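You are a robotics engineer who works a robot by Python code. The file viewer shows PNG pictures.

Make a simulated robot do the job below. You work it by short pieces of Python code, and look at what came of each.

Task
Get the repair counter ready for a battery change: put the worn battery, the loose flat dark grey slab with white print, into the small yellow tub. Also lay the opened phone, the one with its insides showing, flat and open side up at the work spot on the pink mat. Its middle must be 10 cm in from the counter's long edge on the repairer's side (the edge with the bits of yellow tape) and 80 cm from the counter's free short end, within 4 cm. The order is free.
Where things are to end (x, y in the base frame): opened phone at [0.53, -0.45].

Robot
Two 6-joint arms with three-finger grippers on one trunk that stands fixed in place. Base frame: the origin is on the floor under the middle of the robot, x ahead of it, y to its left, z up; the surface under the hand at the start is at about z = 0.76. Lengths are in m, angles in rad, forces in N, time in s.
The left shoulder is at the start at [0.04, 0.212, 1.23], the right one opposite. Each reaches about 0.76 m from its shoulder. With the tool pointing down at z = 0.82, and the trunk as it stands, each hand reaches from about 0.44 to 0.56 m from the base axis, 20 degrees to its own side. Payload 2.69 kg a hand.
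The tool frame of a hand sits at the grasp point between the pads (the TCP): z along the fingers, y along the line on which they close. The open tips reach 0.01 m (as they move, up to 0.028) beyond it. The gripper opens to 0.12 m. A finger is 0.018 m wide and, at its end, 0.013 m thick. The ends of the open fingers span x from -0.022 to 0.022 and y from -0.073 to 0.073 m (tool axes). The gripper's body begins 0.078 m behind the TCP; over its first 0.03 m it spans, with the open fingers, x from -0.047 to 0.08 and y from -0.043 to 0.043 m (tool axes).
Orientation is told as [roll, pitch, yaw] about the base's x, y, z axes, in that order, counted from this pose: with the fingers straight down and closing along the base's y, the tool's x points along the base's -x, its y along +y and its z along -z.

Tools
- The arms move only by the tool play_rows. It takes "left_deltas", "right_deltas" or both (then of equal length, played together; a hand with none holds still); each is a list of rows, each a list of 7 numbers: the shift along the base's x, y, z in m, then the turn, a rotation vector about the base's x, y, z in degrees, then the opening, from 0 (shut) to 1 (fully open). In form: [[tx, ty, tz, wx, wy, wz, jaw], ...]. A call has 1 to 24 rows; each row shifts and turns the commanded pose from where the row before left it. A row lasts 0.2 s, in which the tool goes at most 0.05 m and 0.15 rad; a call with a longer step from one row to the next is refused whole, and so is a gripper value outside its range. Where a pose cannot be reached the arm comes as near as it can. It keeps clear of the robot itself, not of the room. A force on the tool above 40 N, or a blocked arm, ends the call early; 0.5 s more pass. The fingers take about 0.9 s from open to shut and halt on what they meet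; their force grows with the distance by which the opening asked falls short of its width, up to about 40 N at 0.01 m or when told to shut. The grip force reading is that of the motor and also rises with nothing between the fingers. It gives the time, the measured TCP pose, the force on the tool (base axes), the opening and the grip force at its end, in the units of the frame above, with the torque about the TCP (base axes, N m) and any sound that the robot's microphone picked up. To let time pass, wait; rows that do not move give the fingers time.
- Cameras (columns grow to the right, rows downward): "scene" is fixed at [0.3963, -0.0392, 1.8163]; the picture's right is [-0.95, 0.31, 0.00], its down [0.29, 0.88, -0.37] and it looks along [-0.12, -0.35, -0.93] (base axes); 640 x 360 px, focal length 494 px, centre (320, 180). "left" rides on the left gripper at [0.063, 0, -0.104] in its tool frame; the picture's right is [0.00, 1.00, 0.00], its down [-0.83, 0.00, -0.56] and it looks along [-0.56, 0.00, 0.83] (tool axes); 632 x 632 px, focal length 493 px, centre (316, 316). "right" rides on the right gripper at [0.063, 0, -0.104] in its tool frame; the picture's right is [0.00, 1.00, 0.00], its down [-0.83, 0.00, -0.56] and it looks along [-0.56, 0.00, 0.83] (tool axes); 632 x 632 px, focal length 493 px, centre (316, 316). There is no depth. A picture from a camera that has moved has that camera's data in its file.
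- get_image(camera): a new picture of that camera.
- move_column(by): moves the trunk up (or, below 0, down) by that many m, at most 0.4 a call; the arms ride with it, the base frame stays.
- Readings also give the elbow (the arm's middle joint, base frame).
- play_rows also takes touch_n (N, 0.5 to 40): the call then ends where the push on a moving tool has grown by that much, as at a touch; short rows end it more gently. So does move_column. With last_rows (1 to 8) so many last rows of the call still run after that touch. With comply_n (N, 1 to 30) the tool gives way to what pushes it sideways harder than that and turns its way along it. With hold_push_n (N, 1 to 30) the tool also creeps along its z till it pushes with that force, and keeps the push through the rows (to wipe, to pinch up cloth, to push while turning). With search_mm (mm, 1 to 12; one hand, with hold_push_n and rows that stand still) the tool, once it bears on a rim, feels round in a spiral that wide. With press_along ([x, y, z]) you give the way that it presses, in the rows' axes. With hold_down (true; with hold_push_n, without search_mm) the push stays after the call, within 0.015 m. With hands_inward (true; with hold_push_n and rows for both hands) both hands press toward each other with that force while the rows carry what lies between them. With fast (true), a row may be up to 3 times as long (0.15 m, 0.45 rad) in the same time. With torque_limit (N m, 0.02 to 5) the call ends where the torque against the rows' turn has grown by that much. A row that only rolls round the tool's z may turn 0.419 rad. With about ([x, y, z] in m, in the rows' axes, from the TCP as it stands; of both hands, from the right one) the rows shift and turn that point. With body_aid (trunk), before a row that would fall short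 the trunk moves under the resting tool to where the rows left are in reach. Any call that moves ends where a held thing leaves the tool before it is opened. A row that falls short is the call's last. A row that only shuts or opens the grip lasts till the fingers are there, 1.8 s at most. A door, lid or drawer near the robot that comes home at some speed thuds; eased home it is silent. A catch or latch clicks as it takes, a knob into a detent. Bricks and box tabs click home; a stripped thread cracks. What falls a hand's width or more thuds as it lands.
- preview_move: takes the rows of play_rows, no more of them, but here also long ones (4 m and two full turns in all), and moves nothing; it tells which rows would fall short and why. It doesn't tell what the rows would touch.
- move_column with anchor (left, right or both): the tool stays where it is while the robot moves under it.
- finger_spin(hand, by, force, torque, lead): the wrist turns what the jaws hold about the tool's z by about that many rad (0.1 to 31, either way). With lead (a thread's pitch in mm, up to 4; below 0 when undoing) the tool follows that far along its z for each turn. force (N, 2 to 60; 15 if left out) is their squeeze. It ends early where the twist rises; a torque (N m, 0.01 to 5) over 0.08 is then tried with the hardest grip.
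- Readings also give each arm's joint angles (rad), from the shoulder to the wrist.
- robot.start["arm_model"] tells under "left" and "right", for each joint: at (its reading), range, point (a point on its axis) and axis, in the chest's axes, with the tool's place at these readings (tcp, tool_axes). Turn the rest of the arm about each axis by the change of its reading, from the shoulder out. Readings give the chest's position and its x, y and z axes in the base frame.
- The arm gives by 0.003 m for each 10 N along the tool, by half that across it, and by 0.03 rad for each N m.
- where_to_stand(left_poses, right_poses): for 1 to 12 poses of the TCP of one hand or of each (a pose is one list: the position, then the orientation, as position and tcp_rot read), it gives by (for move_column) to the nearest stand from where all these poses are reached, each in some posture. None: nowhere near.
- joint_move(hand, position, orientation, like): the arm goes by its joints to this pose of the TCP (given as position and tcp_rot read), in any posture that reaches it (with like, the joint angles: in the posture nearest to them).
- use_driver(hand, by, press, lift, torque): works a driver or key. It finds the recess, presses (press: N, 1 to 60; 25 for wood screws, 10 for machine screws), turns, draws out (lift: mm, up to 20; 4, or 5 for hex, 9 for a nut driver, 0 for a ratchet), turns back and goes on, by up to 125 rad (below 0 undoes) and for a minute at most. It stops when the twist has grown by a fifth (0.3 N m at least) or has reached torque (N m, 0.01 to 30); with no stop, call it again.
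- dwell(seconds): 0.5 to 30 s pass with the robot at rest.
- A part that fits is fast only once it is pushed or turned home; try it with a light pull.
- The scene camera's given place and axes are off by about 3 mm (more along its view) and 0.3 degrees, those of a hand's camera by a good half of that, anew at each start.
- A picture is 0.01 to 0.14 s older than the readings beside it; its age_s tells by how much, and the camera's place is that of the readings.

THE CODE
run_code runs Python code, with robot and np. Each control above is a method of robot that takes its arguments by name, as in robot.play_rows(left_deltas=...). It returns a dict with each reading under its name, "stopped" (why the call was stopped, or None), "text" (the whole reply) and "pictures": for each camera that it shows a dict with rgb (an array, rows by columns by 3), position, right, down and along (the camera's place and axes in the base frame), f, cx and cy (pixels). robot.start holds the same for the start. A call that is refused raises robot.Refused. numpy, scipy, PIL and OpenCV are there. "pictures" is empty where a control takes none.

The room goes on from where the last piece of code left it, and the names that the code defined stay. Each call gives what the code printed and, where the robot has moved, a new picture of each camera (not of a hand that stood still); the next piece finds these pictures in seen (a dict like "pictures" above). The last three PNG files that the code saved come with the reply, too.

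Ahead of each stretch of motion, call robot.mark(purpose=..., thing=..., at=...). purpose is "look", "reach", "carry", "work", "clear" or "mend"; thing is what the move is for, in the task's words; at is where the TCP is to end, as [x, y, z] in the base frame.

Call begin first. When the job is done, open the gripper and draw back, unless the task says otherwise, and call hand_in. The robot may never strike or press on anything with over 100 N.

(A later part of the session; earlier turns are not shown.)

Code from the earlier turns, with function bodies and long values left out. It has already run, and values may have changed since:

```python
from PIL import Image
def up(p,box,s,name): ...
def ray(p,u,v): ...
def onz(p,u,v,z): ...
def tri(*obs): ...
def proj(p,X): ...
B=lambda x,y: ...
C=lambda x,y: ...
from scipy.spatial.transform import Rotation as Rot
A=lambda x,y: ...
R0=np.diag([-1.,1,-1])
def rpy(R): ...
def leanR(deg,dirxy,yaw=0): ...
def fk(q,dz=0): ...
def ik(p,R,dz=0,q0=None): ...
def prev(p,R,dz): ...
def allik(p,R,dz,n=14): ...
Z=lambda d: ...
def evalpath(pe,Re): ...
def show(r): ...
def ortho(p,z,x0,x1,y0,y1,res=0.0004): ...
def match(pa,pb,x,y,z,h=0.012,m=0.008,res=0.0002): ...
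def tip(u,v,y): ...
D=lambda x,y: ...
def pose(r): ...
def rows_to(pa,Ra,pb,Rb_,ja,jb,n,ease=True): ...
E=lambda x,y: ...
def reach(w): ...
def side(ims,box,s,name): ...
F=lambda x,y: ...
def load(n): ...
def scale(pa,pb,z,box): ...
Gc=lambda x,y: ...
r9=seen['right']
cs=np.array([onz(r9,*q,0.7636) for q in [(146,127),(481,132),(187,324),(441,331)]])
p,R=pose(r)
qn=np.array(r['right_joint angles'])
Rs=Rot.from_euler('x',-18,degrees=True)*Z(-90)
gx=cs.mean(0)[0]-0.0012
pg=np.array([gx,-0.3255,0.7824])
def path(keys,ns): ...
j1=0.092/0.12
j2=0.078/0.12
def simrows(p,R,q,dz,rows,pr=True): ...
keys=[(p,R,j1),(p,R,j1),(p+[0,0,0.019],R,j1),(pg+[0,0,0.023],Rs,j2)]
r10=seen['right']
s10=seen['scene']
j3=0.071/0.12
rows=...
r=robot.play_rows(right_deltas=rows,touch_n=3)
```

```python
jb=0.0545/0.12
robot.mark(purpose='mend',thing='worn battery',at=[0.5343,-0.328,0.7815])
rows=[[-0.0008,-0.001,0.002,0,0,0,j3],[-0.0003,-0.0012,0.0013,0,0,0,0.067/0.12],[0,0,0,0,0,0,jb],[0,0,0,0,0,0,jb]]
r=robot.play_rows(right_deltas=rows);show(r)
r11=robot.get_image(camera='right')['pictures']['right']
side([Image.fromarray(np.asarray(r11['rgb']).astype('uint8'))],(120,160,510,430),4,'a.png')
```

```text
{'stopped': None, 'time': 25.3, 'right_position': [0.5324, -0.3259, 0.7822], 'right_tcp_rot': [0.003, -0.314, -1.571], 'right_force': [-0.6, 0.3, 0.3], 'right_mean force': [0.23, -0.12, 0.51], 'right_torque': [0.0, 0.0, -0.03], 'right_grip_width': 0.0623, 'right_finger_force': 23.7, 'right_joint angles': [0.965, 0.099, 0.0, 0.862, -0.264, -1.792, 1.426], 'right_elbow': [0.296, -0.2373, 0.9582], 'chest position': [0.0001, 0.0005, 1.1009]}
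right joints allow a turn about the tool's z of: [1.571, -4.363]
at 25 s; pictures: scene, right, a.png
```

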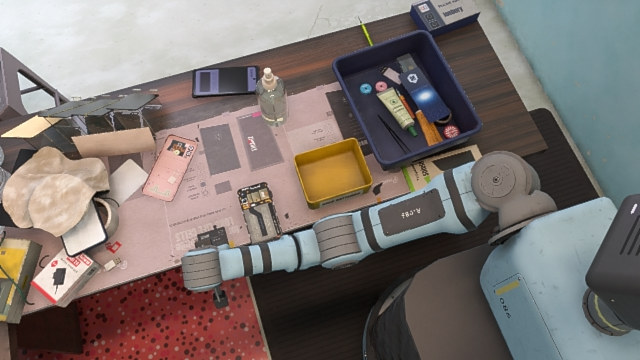

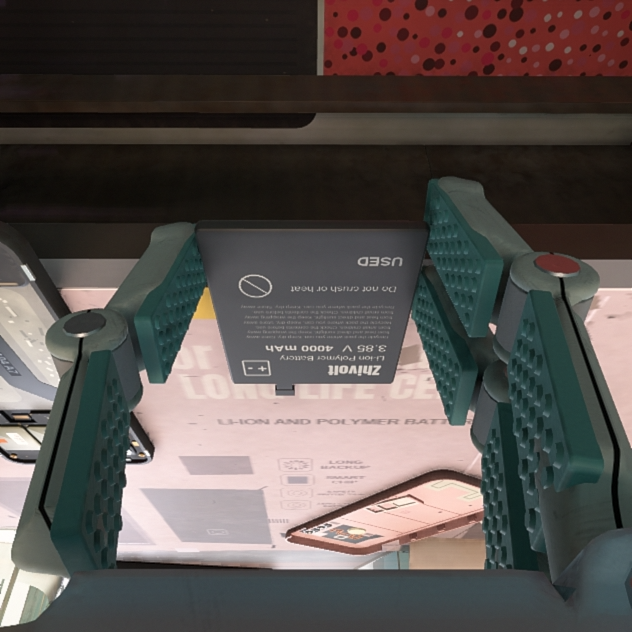

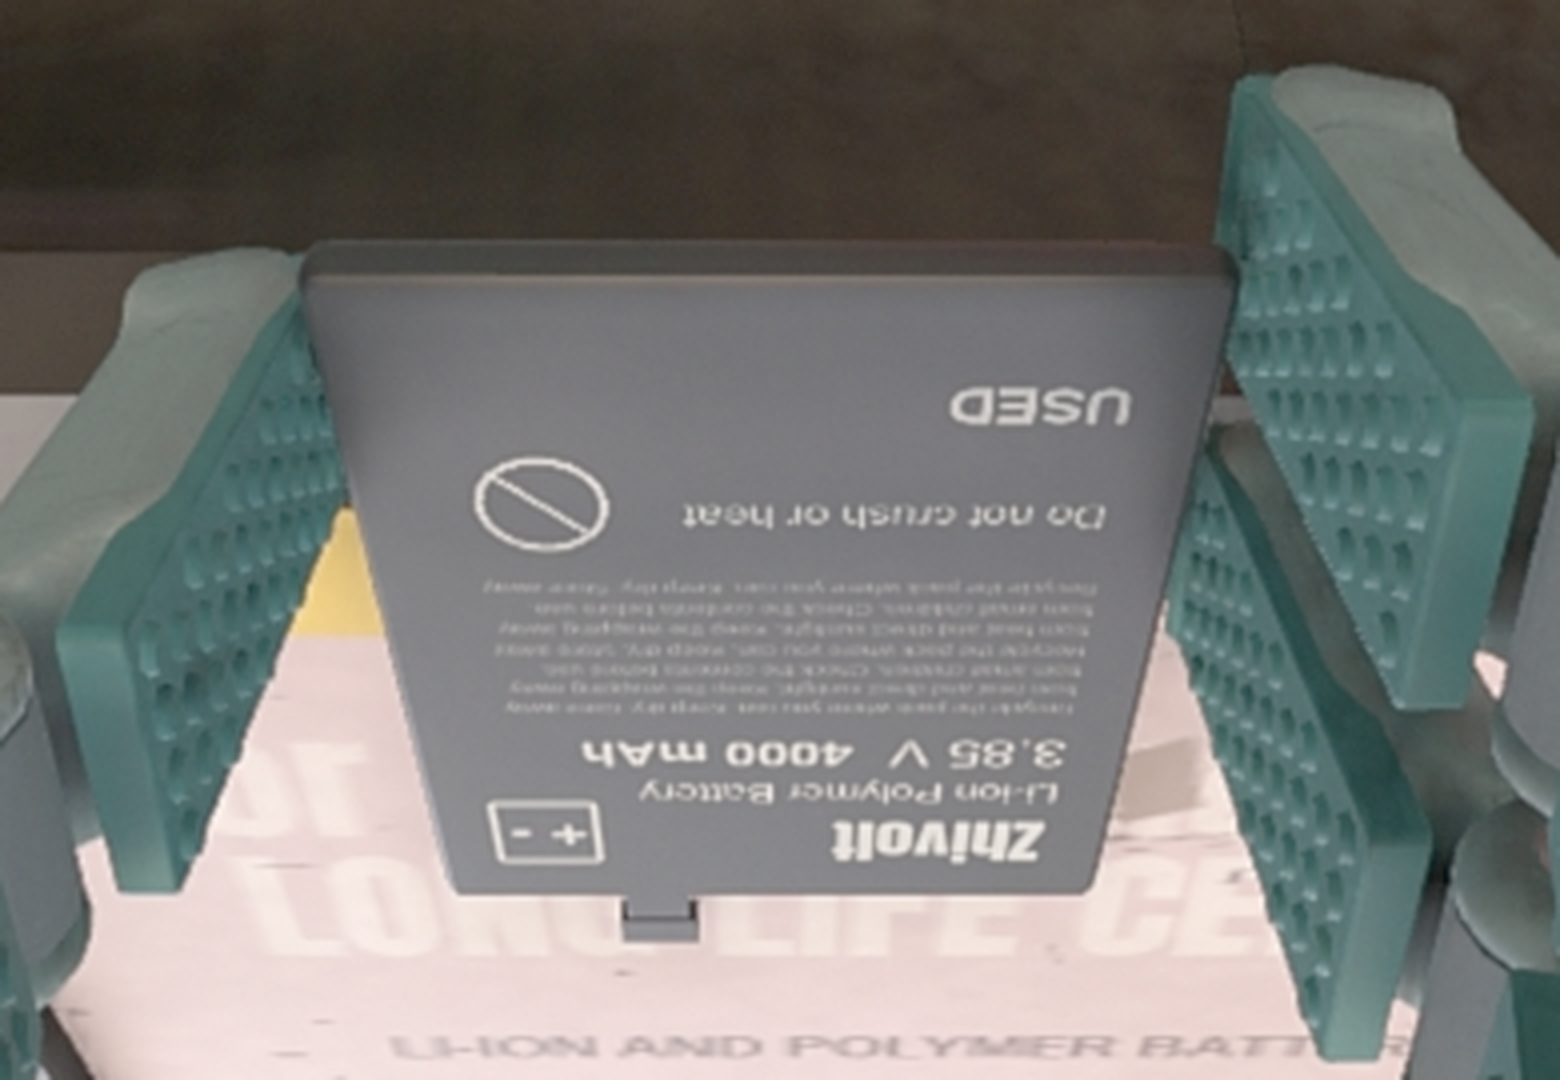

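```python
robot.mark(purpose='carry',thing='worn battery',at=[0.242,-0.40,0.795])
rows=[[0,-0.001,0.003,0,0,0,jb],[0,-0.004,0.005,0,0,0,jb],[-0.001,-0.009,0.006,0,0,0,jb],[-0.002,-0.014,0.005,0,0,0,jb],[-0.003,-0.016,0.004,0,0,0,jb],[-0.003,-0.014,0.003,0,0,0,jb],[-0.002,-0.008,0.002,0,0,0,jb]]
r=robot.play_rows(right_deltas=rows);show(r)
up(s10,(280,125,390,215),10,'a.png')
```

```text
{'stopped': None, 'time': 27.1, 'right_position': [0.5214, -0.393, 0.8095], 'right_tcp_rot': [0.0, -0.313, -1.57], 'right_force': [-0.8, 0.1, -1.1], 'right_torque': [0.0, 0.01, -0.01], 'right_grip_width': 0.0623, 'right_finger_force': 23.9, 'right_joint angles': [0.974, 0.25, 0.0, 0.934, -0.173, -1.852, 1.312], 'right_elbow': [0.2918, -0.2842, 0.9653], 'chest position': [0.0003, 0.0002, 1.1009]}
right joints allow a turn about the tool's z of: [1.571, -4.189]
at 27 s; pictures: scene, right, a.png
```

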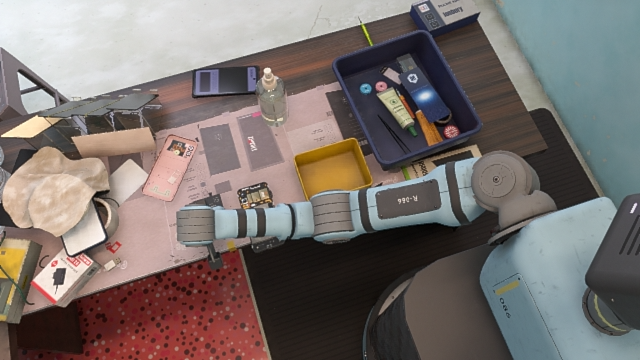

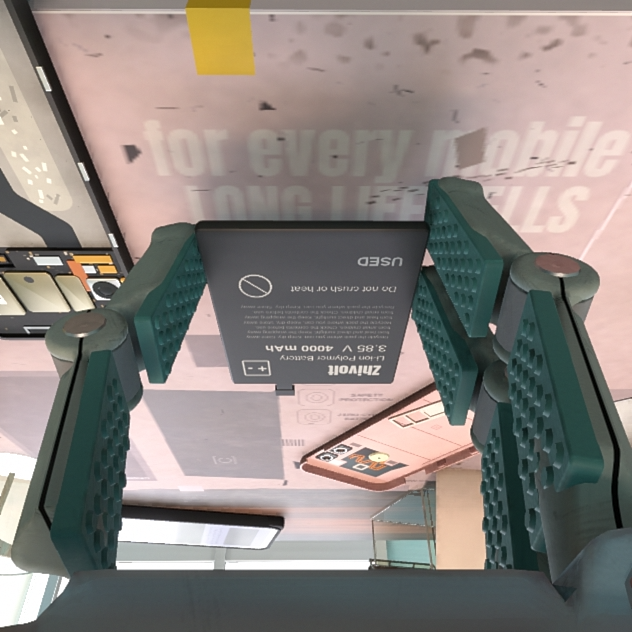

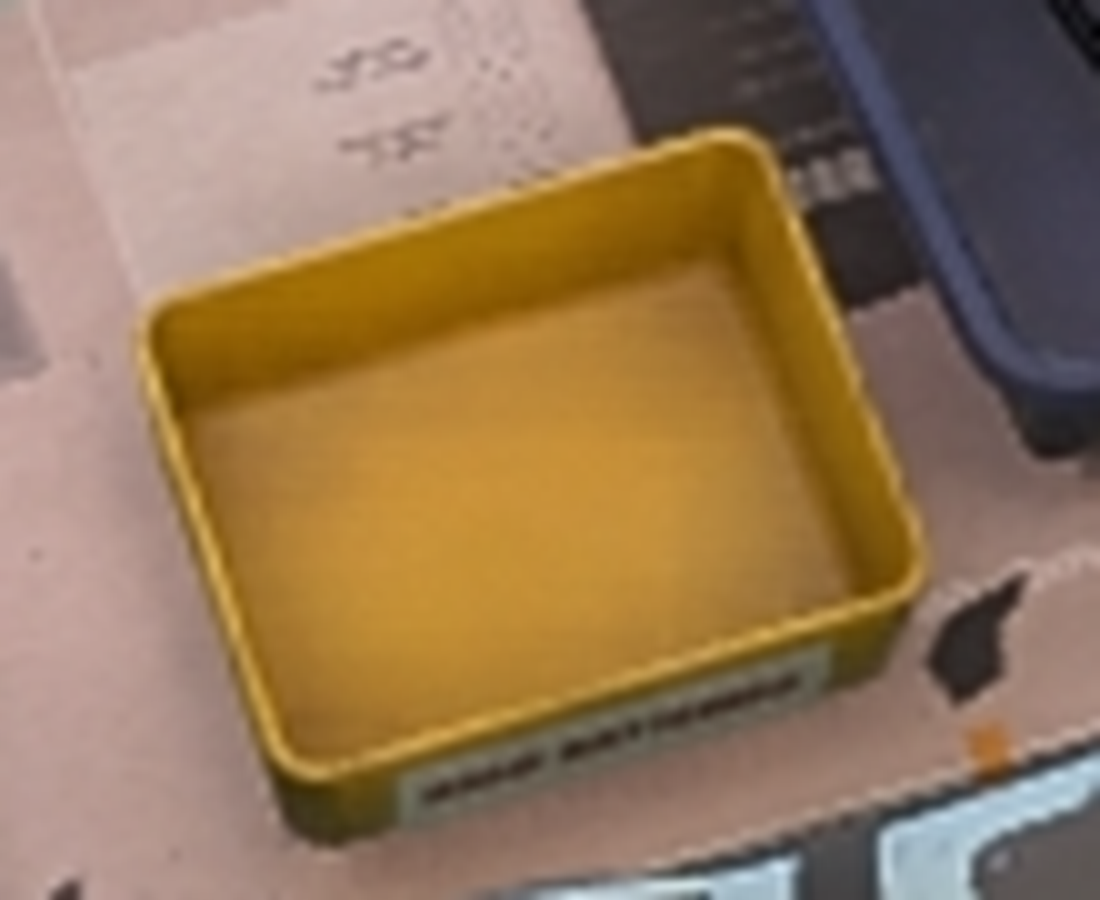

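```python
r12=seen['right']
T=lambda x,y,z:(onz(s10,280+x/10,125+y/10,z)+[0.0035,0.0005,0]).round(4)
for z in (0.815,0.822):
    print('rim far',T(450,218,z),'near',T(600,690,z),'+x',T(205,560,z),'-x',T(845,355,z),'rc',[onz(*A(*q),z).round(4) for q in [(640,450),(1105,200),(165,200)]])
print('floor far',T(450,335,0.763),'-x',T(790,420,0.763),'near outer',T(600,768,0.761))
p,R=pose(r);qn=np.array(r['right_joint angles'])
# points riding with the tool (offsets from TCP at lean 18)
ride={'tab':[0,-0.0835,-0.019],'far bottom':[0,-0.0745,-0.0212],'near bottom':[0,0.004,-0.0212]}
ride={k:Rs.inv().apply(v) for k,v in ride.items()}
ride['outer tip']=R0@[0.022,0.031,0.0262];ride['outer knuckle']=R0@[0.024,0.04,-0.02];ride['outer rim']=R0@[0.023,0.04,-0.035];ride['body']=R0@[0.08,0,-0.078]
for ln in (4,7,10):
    Rt=Rot.from_euler('x',-ln,degrees=True)*Z(-90);print(ln,{k:Rt.apply(v)[1:].round(4) for k,v in ride.items()})
Rt=Rot.from_euler('x',-8,degrees=True)*Z(-90)
a=p+[0,0,0.15]
rows=rows_to(a,R,np.array([0.24,-0.402,0.872]),Rt,jb,jb,12)
_=simrows(a,R,qn,0.021,rows+[[0,0,-0.04,0,0,0,jb]]*2)
```

```text
rim far [ 0.2377 -0.4918  0.815 ] near [ 0.2429 -0.3748  0.815 ] +x [ 0.3147 -0.4304  0.815 ] -x [ 0.1653 -0.4324  0.815 ] rc [array([ 0.3169, -0.4339,  0.815 ]), array([ 0.2876, -0.3733,  0.815 ]), array([ 0.288 , -0.4922,  0.815 ])]
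rim far [ 0.2389 -0.4886  0.822 ] near [ 0.244  -0.3724  0.822 ] +x [ 0.3153 -0.4277  0.822 ] -x [ 0.167  -0.4296  0.822 ] rc [array([ 0.3158, -0.4331,  0.822 ]), array([ 0.287 , -0.3737,  0.822 ]), array([ 0.2874, -0.4903,  0.822 ])]
floor far [ 0.2389 -0.4867  0.763 ] -x [ 0.171  -0.4414  0.763 ] near outer [ 0.2406 -0.3752  0.761 ]
4 {'tab': array([-0.0764, -0.0386]), 'far bottom': array([-0.0672, -0.0386]), 'near bottom': array([ 0.009 , -0.0196]), 'outer tip': array([ 0.0201, -0.0277]), 'outer knuckle': array([0.0253, 0.0183]), 'outer rim': array([0.0254, 0.0333]), 'body': array([0.0852, 0.0722])}
7 {'tab': array([-0.0783, -0.0346]), 'far bottom': array([-0.0691, -0.035 ]), 'near bottom': array([ 0.008, -0.02 ]), 'outer tip': array([ 0.0186, -0.0287]), 'outer knuckle': array([0.0263, 0.0169]), 'outer rim': array([0.0271, 0.0319]), 'body': array([0.0889, 0.0677])}
10 {'tab': array([-0.08  , -0.0304]), 'far bottom': array([-0.0708, -0.0314]), 'near bottom': array([ 0.0069, -0.0204]), 'outer tip': array([ 0.0171, -0.0296]), 'outer knuckle': array([0.0271, 0.0155]), 'outer rim': array([0.0287, 0.0305]), 'body': array([0.0923, 0.0629])}
[ 0.507 -0.393  0.955] [ 0.9   0.27  0.    1.05 -0.14 -1.91  1.31] 0.0 low 0.9231 elb [ 0.28 -0.29  1.1 ]
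[ 0.488 -0.394  0.949] [ 0.82  0.3   0.    1.2  -0.09 -1.97  1.32] 0.0 low 0.9172 elb [ 0.26 -0.3   1.08]
[ 0.464 -0.395  0.942] [ 0.73  0.33  0.    1.32 -0.03 -2.01  1.34] 0.0052 low 0.9102 elb [ 0.24 -0.31  1.06]
[ 0.438 -0.396  0.934] [ 0.63  0.38  0.    1.42  0.06 -2.01  1.38] 0.0166 low 0.9023 elb [ 0.22 -0.32  1.05]
[ 0.41  -0.397  0.925] [ 0.49  0.46  0.    1.57  0.19 -2.01  1.45] 0.024 low 0.8937 elb [ 0.19 -0.34  1.03]
[ 0.381 -0.398  0.916] [ 0.34  0.56  0.    1.73  0.36 -2.01  1.55] 0.0243 low 0.885 elb [ 0.15 -0.37  1.03]
[ 0.352 -0.398  0.907] [ 0.22  0.66  0.    1.86  0.51 -2.01  1.67] 0.0174 low 0.8762 elb [ 0.12 -0.39  1.03]
[ 0.323 -0.399  0.898] [ 0.13  0.72  0.    1.96  0.59 -2.01  1.76] 0.0065 low 0.8677 elb [ 0.09 -0.4   1.04]
[ 0.297 -0.4    0.89 ] [ 0.02  0.79  0.    2.03  0.67 -1.96  1.85] 0.0 low 0.8598 elb [ 0.07 -0.42  1.04]
[ 0.274 -0.401  0.883] [-0.11  0.89  0.    2.09  0.76 -1.85  1.94] 0.0 low 0.8528 elb [ 0.05 -0.44  1.06]
[ 0.254 -0.402  0.877] [-0.23  0.98  0.    2.14  0.82 -1.74  2.02] 0.0 low 0.847 elb [ 0.03 -0.46  1.09]
[ 0.24  -0.402  0.872] [-0.33  1.06  0.    2.17  0.85 -1.63  2.08] 0.0 low 0.8427 elb [ 0.02 -0.47  1.11]
[ 0.24  -0.402  0.832] [-0.31  0.88  0.    2.06  0.7  -1.63  1.94] 0.0 low 0.8027 elb [ 0.01 -0.44  1.07]
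[ 0.24  -0.402  0.792] [-0.29  0.74  0.    1.93  0.57 -1.58  1.81] 0.0 low 0.7627 elb [ 0.   -0.41  1.04]
at 27 s; pictures: none, as the robot has not moved
```

```python
Rt=Z(-10)*Rot.from_euler('x',-7,degrees=True)*Z(-90)
a=p+[0,0,0.062]
pt=np.array([0.239,-0.404,0.869])
rows=rows_to(a,R,pt,Rt,jb,jb,12)
print(ik(a,R,0.025,qn))
_=simrows(a,R,qn,0.025,rows+[[0,0,-0.036,0,0,0,jb]]*2)
print('bin corner',[onz(s10,380,166,z).round(3) for z in (0.83,0.86)])
```

```text
(array([ 0.94347568,  0.22613025,  0.        ,  0.61048455, -0.17633913,
       -1.50994635,  1.39559173]), np.float64(2.326047293588006e-08))
[ 0.507 -0.394  0.871] [ 0.85  0.24  0.    0.8  -0.14 -1.61  1.39] 0.0 low 0.8395 elb [ 0.27 -0.28  1.09]
[ 0.487 -0.394  0.871] [ 0.75  0.27  0.    0.99 -0.09 -1.71  1.4 ] 0.0 low 0.8395 elb [ 0.25 -0.29  1.07]
[ 0.464 -0.395  0.871] [ 0.65  0.3   0.    1.17 -0.03 -1.79  1.42] 0.0 low 0.8396 elb [ 0.23 -0.3   1.05]
[ 0.438 -0.396  0.871] [ 0.55  0.35  0.    1.33  0.04 -1.87  1.46] 0.0 low 0.8396 elb [ 0.21 -0.31  1.03]
[ 0.409 -0.397  0.871] [ 0.44  0.4   0.    1.49  0.14 -1.93  1.51] 0.0 low 0.8397 elb [ 0.18 -0.33  1.02]
[ 0.38  -0.399  0.87 ] [ 0.34  0.47  0.    1.63  0.24 -1.97  1.59] 0.0 low 0.8397 elb [ 0.15 -0.34  1.02]
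[ 0.351 -0.4    0.87 ] [ 0.23  0.55  0.    1.75  0.37 -1.98  1.7 ] 0.0 low 0.8398 elb [ 0.12 -0.36  1.02]
[ 0.323 -0.401  0.87 ] [ 0.12  0.64  0.    1.86  0.5  -1.97  1.81] 0.0 low 0.8398 elb [ 0.1  -0.39  1.02]
[ 0.296 -0.402  0.87 ] [ 0.01  0.74  0.    1.95  0.62 -1.91  1.93] 0.0 low 0.8399 elb [ 0.07 -0.41  1.04]
[ 0.273 -0.403  0.869] [-0.11  0.85  0.    2.03  0.73 -1.83  2.04] 0.0 low 0.8399 elb [ 0.05 -0.43  1.06]
[ 0.254 -0.403  0.869] [-0.22  0.95  0.    2.08  0.81 -1.73  2.14] 0.0 low 0.84 elb [ 0.03 -0.45  1.08]
[ 0.239 -0.404  0.869] [-0.31  1.05  0.    2.12  0.87 -1.63  2.21] 0.0 low 0.84 elb [ 0.02 -0.47  1.11]
[ 0.239 -0.404  0.833] [-0.3   0.89  0.    2.02  0.73 -1.63  2.09] 0.0 low 0.804 elb [ 0.01 -0.44  1.07]
[ 0.239 -0.404  0.797] [-0.28  0.76  0.    1.91  0.61 -1.59  1.98] 0.0 low 0.768 elb [ 0.01 -0.41  1.04]
bin corner [array([ 0.138, -0.404,  0.83 ]), array([ 0.146, -0.393,  0.86 ])]
at 27 s; pictures: none, as the robot has not moved
```

```python
robot.mark(purpose='carry',thing='worn battery',at=[0.239,-0.404,0.799])
r=robot.move_column(by=0.063);show(r)
assert r['stopped'] is None and r['right_finger_force']>15
r=robot.move_column(by=0.10,anchor='right');show(r)
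assert r['stopped'] is None and r['right_finger_force']>15
p,R=pose(r)
rows=rows_to(p,R,pt+[0,0,0.002],Rt,jb,jb,12)
pv=robot.preview_move(right_deltas=rows)['text'];print(pv)
if 'every row' in pv:
    r=robot.play_rows(right_deltas=rows);show(r)
```

```text
{'stopped': None, 'time': 28.4, 'right_position': [0.523, -0.3925, 0.8731], 'right_tcp_rot': [0.004, -0.315, -1.571], 'right_force': [1.0, 0.2, -0.6], 'right_torque': [0.06, 0.03, -0.02], 'right_grip_width': 0.0623, 'right_finger_force': 24.1, 'right_joint angles': [0.977, 0.248, 0.0, 0.929, -0.176, -1.848, 1.314], 'right_elbow': [0.292, -0.2852, 1.0266], 'chest position': [0.0012, 0.0004, 1.1633]}
{'stopped': None, 'time': 30.6, 'right_position': [0.5227, -0.3929, 0.8722], 'right_tcp_rot': [0.003, -0.313, -1.57], 'right_force': [-1.2, 0.4, -0.6], 'right_torque': [0.02, 0.03, -0.02], 'right_grip_width': 0.0623, 'right_finger_force': 23.8, 'right_joint angles': [0.948, 0.223, 0.0, 0.574, -0.178, -1.475, 1.403], 'right_elbow': [0.2898, -0.2772, 1.1188], 'chest position': [0.0001, -0.0002, 1.263]}
every row is in reach
{'stopped': None, 'time': 33.3, 'right_position': [0.2381, -0.4028, 0.8712], 'right_tcp_rot': [0.003, -0.123, -1.748], 'right_force': [0.1, 0.1, -0.1], 'right_torque': [0.03, -0.01, 0.06], 'right_grip_width': 0.0623, 'right_finger_force': 23.4, 'right_joint angles': [-0.318, 1.021, 0.0, 2.119, 0.843, -1.637, 2.206], 'right_elbow': [0.0167, -0.4606, 1.1063], 'chest position': [-0.0003, -0.0005, 1.2629]}
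right joints allow a turn about the tool's z of: [0.698, -5.061]
at 33 s; pictures: scene, right, left
```

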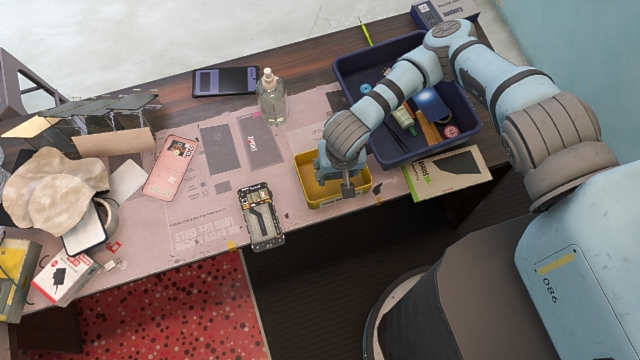

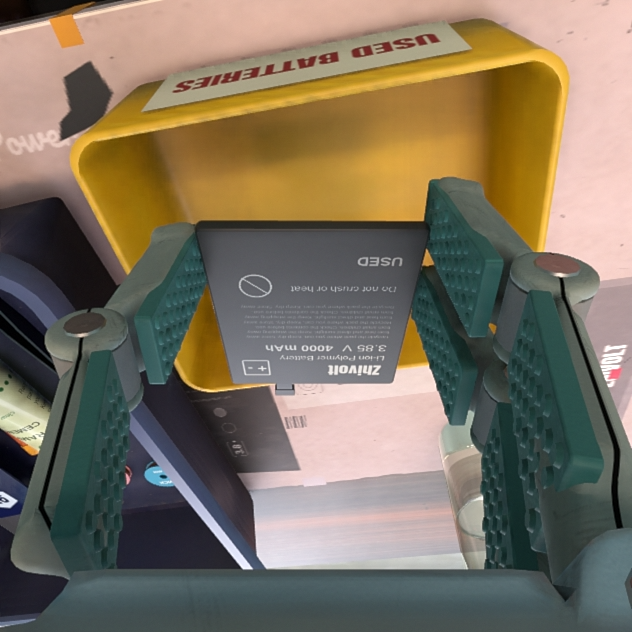

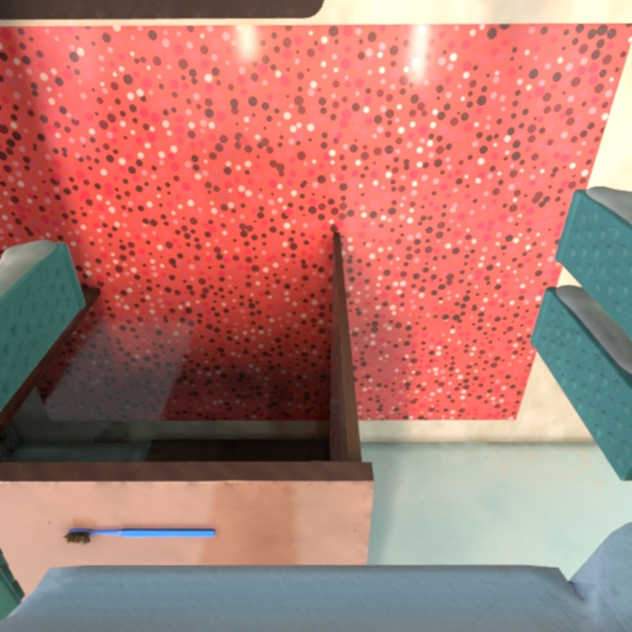

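```python
r13=seen['right']
for z in (0.812,0.817,0.822):
    print(z,[onz(r13,*q,z).round(4)[:2] for q in [(150,119),(450,65),(555,150),(105,222),(235,388)]])
print('edge',onz(r13,40,20,0.76))
p,R=pose(r)
for k,v in ride.items(): print(k,(p+R.apply(v)).round(4))
print('single knuckle',p+R.apply(R0@[0.011,-0.059,-0.015]))
```

```text
0.812 [array([ 0.1925, -0.3733]), array([ 0.2833, -0.3739]), array([ 0.3165, -0.4052]), array([ 0.1627, -0.4046]), array([ 0.183 , -0.4991])]
0.817 [array([ 0.1944, -0.3719]), array([ 0.2822, -0.3725]), array([ 0.3144, -0.4028]), array([ 0.1656, -0.4021]), array([ 0.1853, -0.4936])]
0.822 [array([ 0.1963, -0.3704]), array([ 0.2812, -0.371 ]), array([ 0.3123, -0.4003]), array([ 0.1685, -0.3997]), array([ 0.1875, -0.4881])]
edge [ 0.14695967 -0.34772618  0.76      ]
tab [ 0.2244 -0.48    0.8367]
far bottom [ 0.226  -0.4709  0.8362]
near bottom [ 0.2396 -0.395   0.8511]
outer tip [ 0.272  -0.3899  0.8426]
outer knuckle [ 0.282  -0.384   0.8882]
outer rim [ 0.2822 -0.3831  0.9032]
body [ 0.2536 -0.3152  0.9388]
single knuckle [ 0.18222487 -0.37985564  0.88456135]
at 33 s; pictures: none, as the robot has not moved
```

```python
robot.mark(purpose='carry',thing='worn battery',at=[0.239,-0.403,0.798])
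rows=[[0.0002,0,-0.016,0,0,0,jb]]*4+[[0,0,-0.004,0,0,0,jb]]+[[0,0,-0.0015,0,0,0,jb]]*8
r=robot.play_rows(right_deltas=rows,touch_n=3);show(r)
```

```text
{'stopped': "stopped in row 11 (right hand): the force on the tool changed by as much as was asked; the commanded pose now lies on the row's line, as far along as the tool got", 'time': 37.7, 'right_position': [0.2394, -0.4041, 0.7995], 'right_tcp_rot': [0.001, -0.123, -1.748], 'right_force': [0.2, 0.3, -1.4], 'right_torque': [0.02, 0.02, 0.0], 'right_grip_width': 0.0623, 'right_finger_force': 24.0, 'right_joint angles': [-0.274, 0.74, 0.0, 1.892, 0.59, -1.587, 1.965], 'right_elbow': [0.006, -0.409, 1.0474], 'chest position': [0.0001, -0.0007, 1.2629]}
right joints allow a turn about the tool's z of: [1.047, -4.887]
stopped in row 11 (right hand): the force on the tool changed by as much as was asked; the commanded pose now lies on the row's line, as far along as the tool got
at 38 s; pictures: scene, right
```

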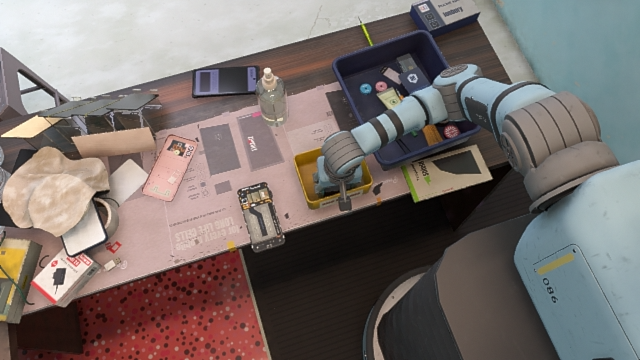

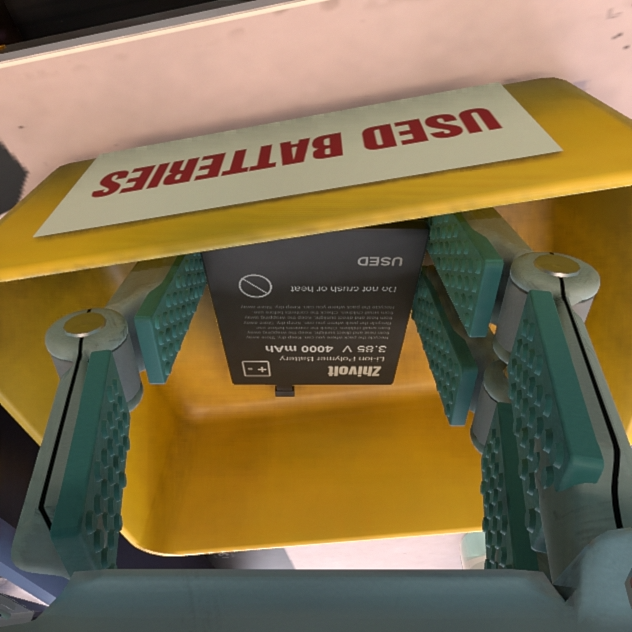

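```python
p,R=pose(r);qn=np.array(r['right_joint angles'])
jr=0.072/0.12;jp=0.086/0.12
robot.mark(purpose='clear',thing='worn battery',at=[0.242,-0.403,0.868])
r=robot.play_rows(right_deltas=[[0,0,0,0,0,0,jr],[0,0,0.008,0,0,0,jr],[0,0,0.018,0,0,0,jr],[0,0,0.022,0,0,0,jr],[0.003,0.001,0.02,0,0,0,jr]]);show(r)
r14=robot.get_image(camera='right')['pictures']['right'];up(r14,(0,0,632,632),1,'a.png')
assert r['stopped'] is None
p,R=pose(r)
robot.mark(purpose='reach',thing='opened phone',at=[0.419,-0.376,0.786])
rows=rows_to(p,R,np.array([0.419,-0.376,0.91]),Z(-90),jr,jp,7)
pv=robot.preview_move(right_deltas=rows)['text'];print(pv)
if 'every row' in pv:
    r=robot.play_rows(right_deltas=rows);show(r)
```

```text
{'stopped': None, 'time': 39.4, 'right_position': [0.243, -0.4024, 0.8675], 'right_tcp_rot': [0.003, -0.125, -1.748], 'right_force': [0.2, -0.5, -0.1], 'right_torque': [0.02, 0.03, -0.01], 'right_grip_width': 0.072, 'right_finger_force': 0.0, 'right_joint angles': [-0.286, 0.972, 0.0, 2.096, 0.81, -1.669, 2.169], 'right_elbow': [0.0186, -0.4552, 1.0955], 'chest position': [0.0001, -0.0002, 1.2629]}
right joints allow a turn about the tool's z of: [0.698, -5.061]
every row is in reach
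{'stopped': None, 'time': 41.4, 'right_position': [0.4189, -0.3751, 0.9102], 'right_tcp_rot': [-0.008, 0.002, -1.572], 'right_force': [-0.2, -0.7, 0.2], 'right_torque': [0.01, 0.0, 0.03], 'right_grip_width': 0.086, 'right_finger_force': 0.1, 'right_joint angles': [0.525, 0.494, 0.0, 1.464, 0.471, -2.009, 1.517], 'right_elbow': [0.1955, -0.3513, 1.0521], 'chest position': [-0.0001, -0.0003, 1.2629]}
right joints allow a turn about the tool's z of: [1.396, -4.538]
at 41 s; pictures: scene, right, a.png
```

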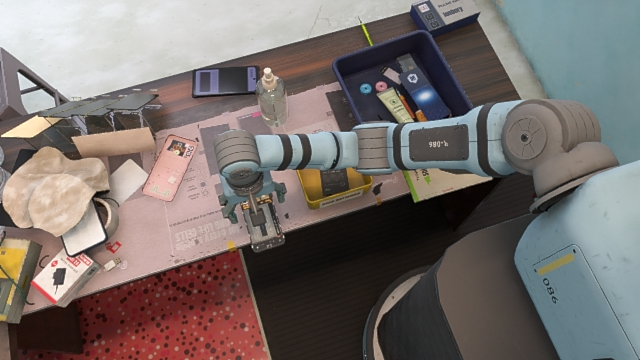

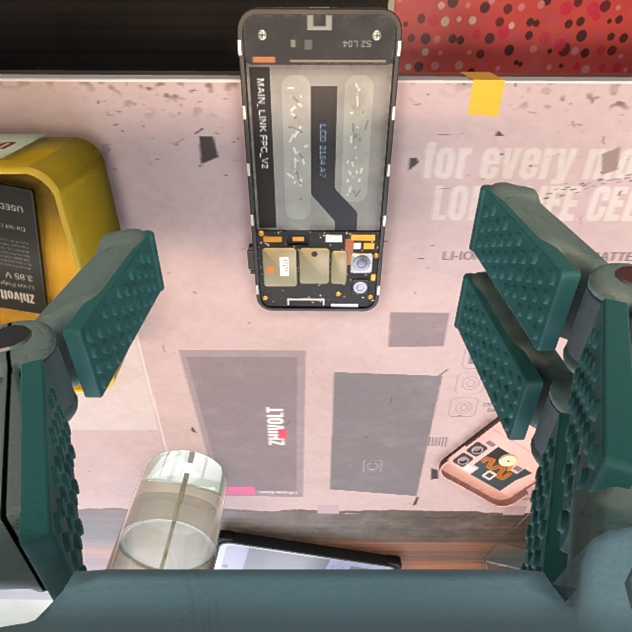

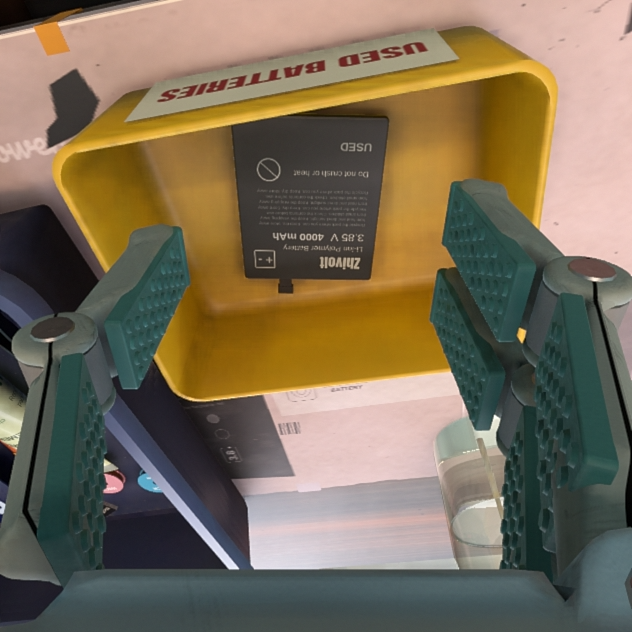

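```python
r15=seen['right']
print([onz(r15,*q,0.768).round(4) for q in [(238,40),(401,40),(256,285),(379,285),(320,13),(318,310)]])
print(tri((r15,262,35),B(967,223)),tri((r15,378,35),B(942,496)),tri((r15,398,48),B(910,550)),tri((r15,240,48),B(945,163)),tri((r15,378,283),B(226,548)),tri((r15,469,115),B(742,711)))
up(r12,(0,0,200,360),4,'a.png');up(r10,(0,150,200,440),4,'b.png')
robot.mark(purpose='reach',thing='opened phone',at=[0.42,-0.376,0.786])
r=robot.move_column(by=-0.105);show(r)
```

```text
[array([ 0.3846, -0.3308,  0.768 ]), array([ 0.4557, -0.3305,  0.768 ]), array([ 0.3846, -0.4539,  0.768 ]), array([ 0.4552, -0.4535,  0.768 ]), array([ 0.4203, -0.3206,  0.768 ]), array([ 0.4203, -0.4708,  0.768 ])]
(array([ 0.3958, -0.3297,  0.7693]), [0.0011, 0.0011]) (array([ 0.4462, -0.3295,  0.7674]), [0.0009, 0.0009]) (array([ 0.4552, -0.3345,  0.7701]), [0.0013, 0.0013]) (array([ 0.3858, -0.3345,  0.7695]), [0.0008, 0.0008]) (array([ 0.4574, -0.4578,  0.7622]), [0.0028, 0.0028]) (array([ 0.4931, -0.3631,  0.7621]), [0.001, 0.001])
{'stopped': None, 'time': 43.2, 'right_position': [0.4185, -0.3763, 0.8064], 'right_tcp_rot': [-0.006, 0.0, -1.571], 'right_force': [-0.2, 0.5, -0.3], 'right_torque': [-0.01, -0.02, 0.04], 'right_grip_width': 0.086, 'right_finger_force': 0.1, 'right_joint angles': [0.527, 0.496, 0.0, 1.47, 0.473, -2.012, 1.518], 'right_elbow': [0.1927, -0.3509, 0.9484], 'chest position': [0.0005, 0.0005, 1.1582]}
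at 43 s; pictures: scene, right, left, a.png, b.png
```

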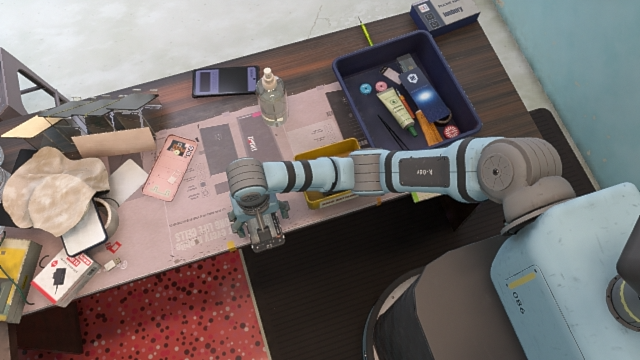

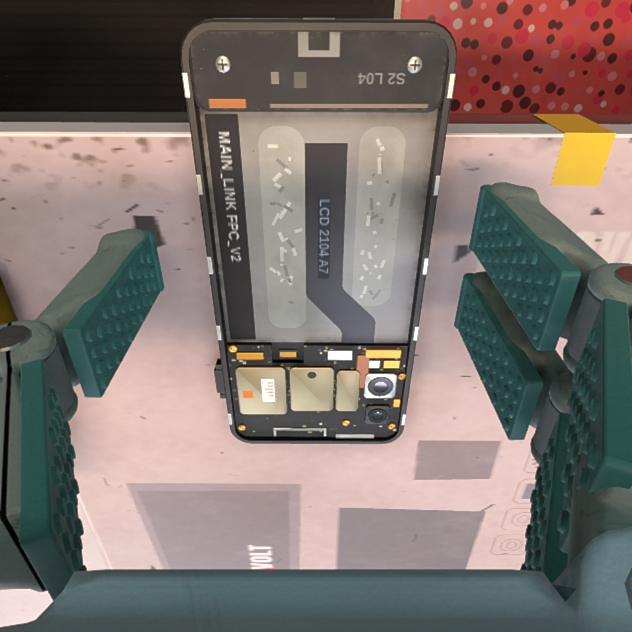

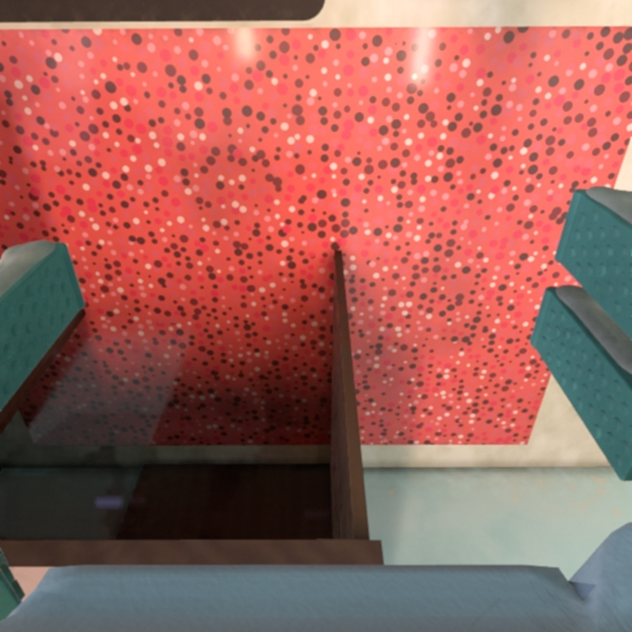

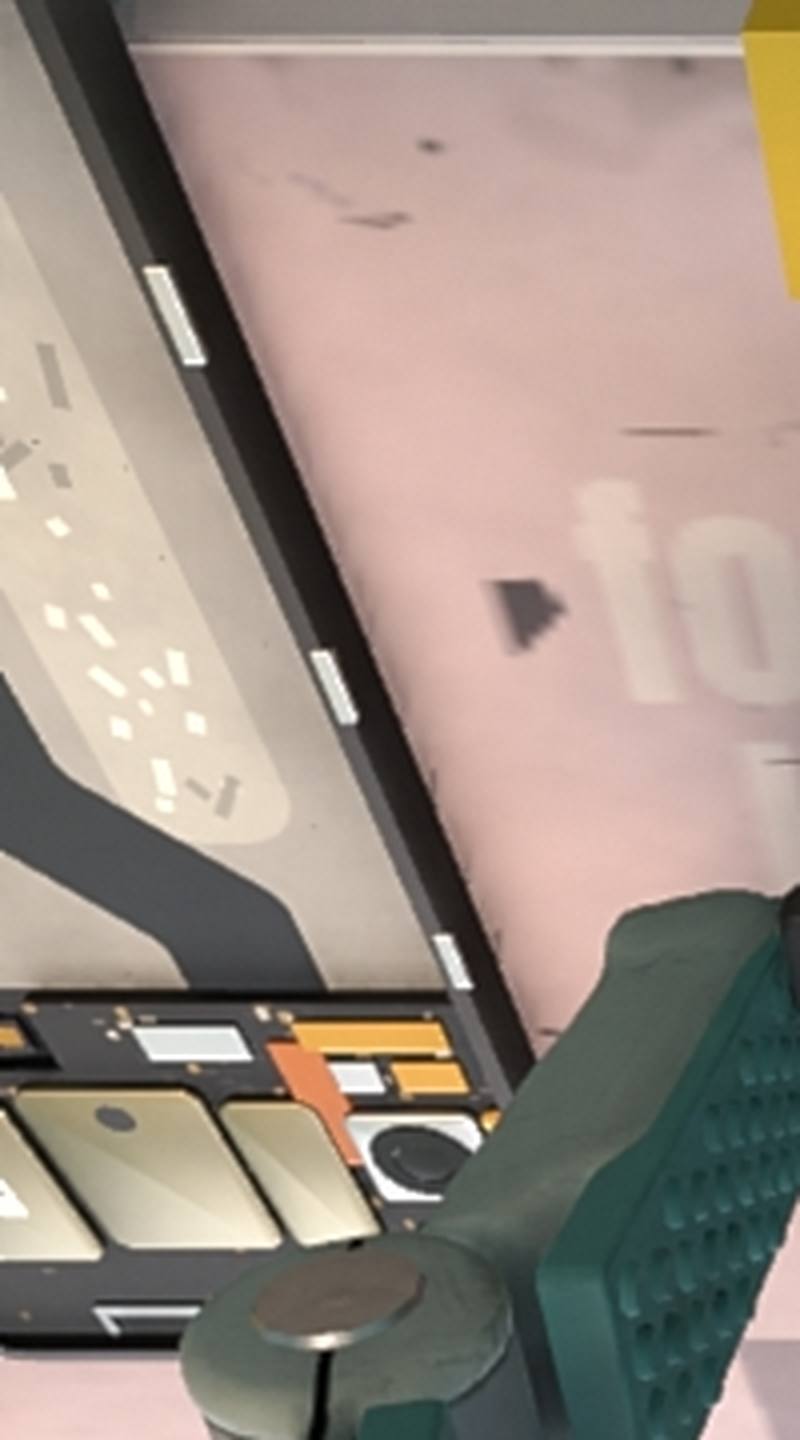

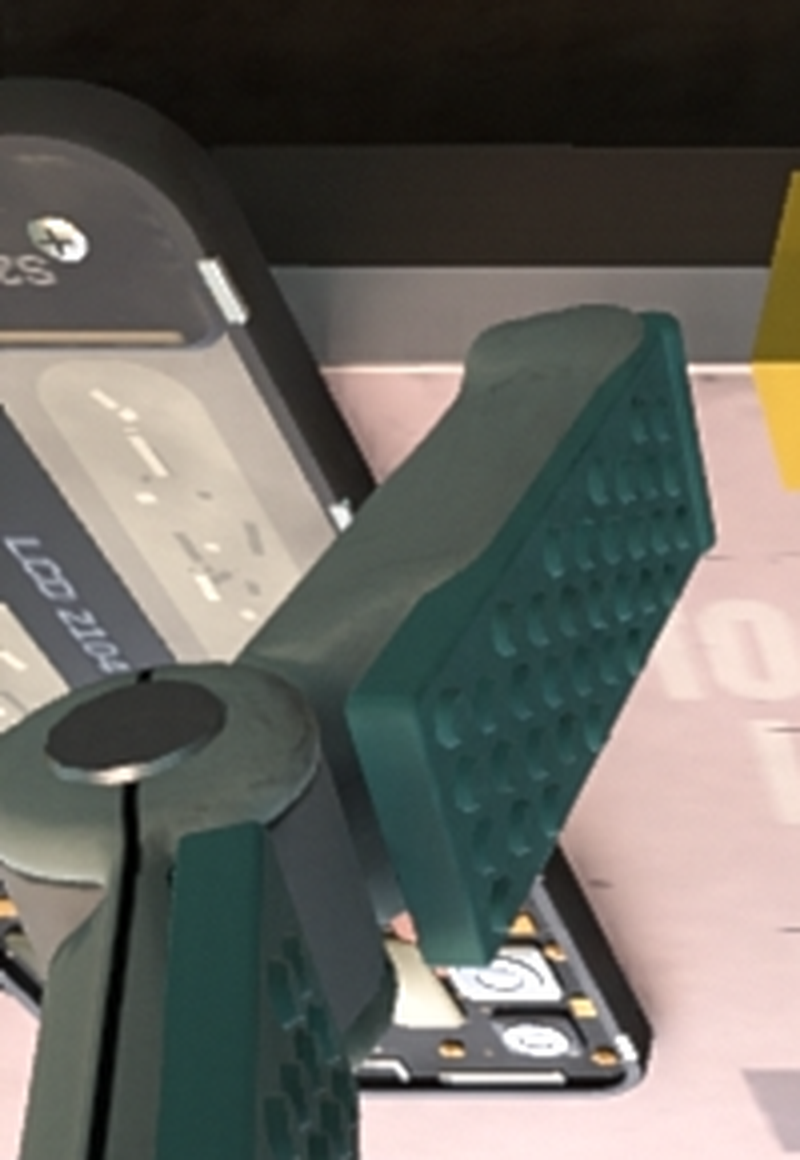

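```python
r16=seen['right']
print([onz(r16,*q,0.7675).round(4) for q in [(183,85),(455,85),(228,420),(406,420),(320,28),(318,443)]])
j4=0.080/0.12
robot.mark(purpose='reach',thing='opened phone',at=[0.4205,-0.377,0.785])
rows=[[0.001,-0.0003,-0.005,0,0,0,0.083/0.12],[0.0008,-0.0003,-0.005,0,0,0,j4],[0,0,-0.005,0,0,0,j4],[0,0,-0.003,0,0,0,j4]]+[[0,0,-0.0012,0,0,0,j4]]*8
r=robot.play_rows(right_deltas=rows,touch_n=4);show(r)
```

```text
[array([ 0.3834, -0.3347,  0.7675]), array([ 0.4554, -0.3344,  0.7675]), array([ 0.3835, -0.4585,  0.7675]), array([ 0.4553, -0.458 ,  0.7675]), array([ 0.4196, -0.3215,  0.7675]), array([ 0.4199, -0.4717,  0.7675])]
{'stopped': "stopped in row 9 (right hand): the force on the tool changed by as much as was asked; the commanded pose now lies on the row's line, as far along as the tool got", 'time': 45.6, 'right_position': [0.4212, -0.3752, 0.7839], 'right_tcp_rot': [-0.006, 0.0, -1.571], 'right_force': [0.4, 0.1, 0.6], 'right_torque': [-0.02, -0.03, 0.0], 'right_grip_width': 0.0801, 'right_finger_force': 0.6, 'right_joint angles': [0.508, 0.476, 0.0, 1.408, 0.445, -1.937, 1.492], 'right_elbow': [0.1888, -0.3459, 0.9409], 'chest position': [0.0007, 0.0006, 1.1582]}
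right joints allow a turn about the tool's z of: [1.396, -4.363]
stopped in row 9 (right hand): the force on the tool changed by as much as was asked; the commanded pose now lies on the row's line, as far along as the tool got
at 46 s; pictures: scene, right
```

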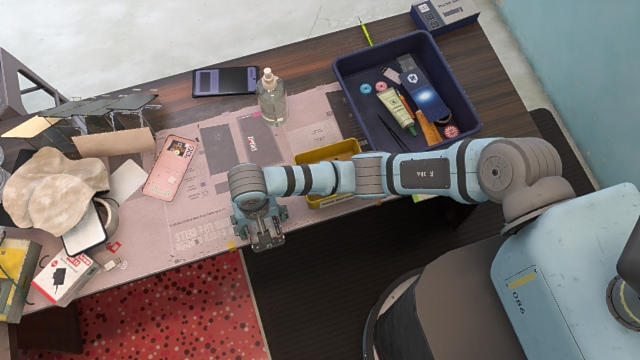

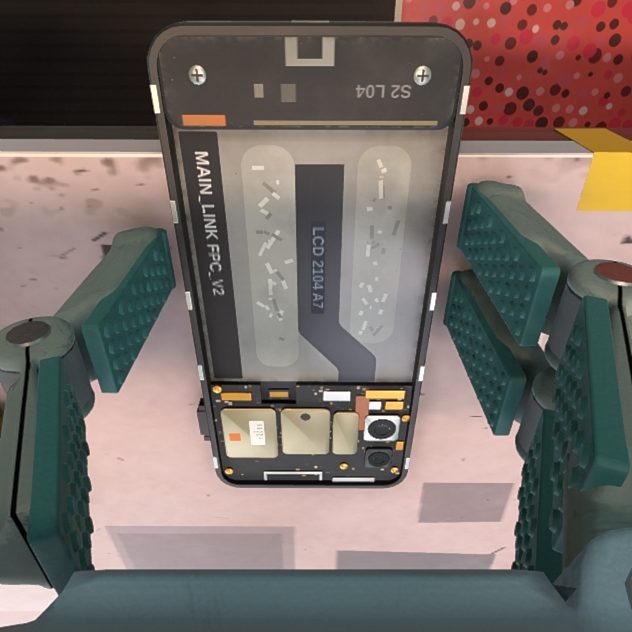

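```python
jph=0.064/0.12
rows=[[-0.0004,0,0.0009,0,0,0,0.076/0.12],[0,0,0.0007,0,0,0,jph],[0,0,0,0,0,0,jph]]
r=robot.play_rows(right_deltas=rows);show(r)
r17=robot.get_image(camera='right')['pictures']['right']
side([Image.fromarray(np.asarray(r17['rgb']).astype('uint8'))],(120,160,510,430),4,'a.png')
p,R=pose(r);qn=np.array(r['right_joint angles'])
for x,y in ((0.48,-0.407),(0.495,-0.414),(0.505,-0.419)):
    print(x,[ (ik(np.array([x,y,0.797]),R,dz,qn)[0].round(2)) for dz in (-0.072,-0.165)])
for x,y in ((0.522,-0.427),(0.525,-0.427)): print(ik(np.array([x,y,0.785]),R,-0.165,qn))
```

```text
{'stopped': None, 'time': 47.0, 'right_position': [0.42, -0.3761, 0.7865], 'right_tcp_rot': [-0.005, 0.0, -1.571], 'right_force': [-0.5, 0.6, -0.1], 'right_torque': [-0.03, -0.05, 0.01], 'right_grip_width': 0.0721, 'right_finger_force': 30.2, 'right_joint angles': [0.506, 0.476, 0.0, 1.419, 0.447, -1.943, 1.497], 'right_elbow': [0.191, -0.3445, 0.9433], 'chest position': [0.0006, 0.0006, 1.1582]}
right joints allow a turn about the tool's z of: [1.396, -4.363]
0.48 [array([ 0.82,  0.44,  0.  ,  0.91,  0.3 , -1.77,  1.3 ]), array([ 0.96,  0.47,  0.  ,  1.01,  0.29, -2.01,  1.31])]
0.495 [array([ 0.93,  0.42,  0.  ,  0.71,  0.25, -1.68,  1.25]), array([ 1.01,  0.46,  0.  ,  0.93,  0.26, -1.98,  1.28])]
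0.505 [array([ 1.03,  0.41,  0.  ,  0.5 ,  0.21, -1.58,  1.21]), array([ 1.08,  0.45,  0.  ,  0.8 ,  0.22, -1.91,  1.25])]
(array([ 1.24765475,  0.42335725,  0.        ,  0.40759625,  0.12937102,
       -1.68607337,  1.18167805]), np.float64(5.6288869936631305e-09))
(array([ 1.34572774,  0.41556011,  0.        ,  0.21006911,  0.08786723,
       -1.57908116,  1.1652538 ]), np.float64(0.00011466073293547773))
at 47 s; pictures: scene, right, a.png
```

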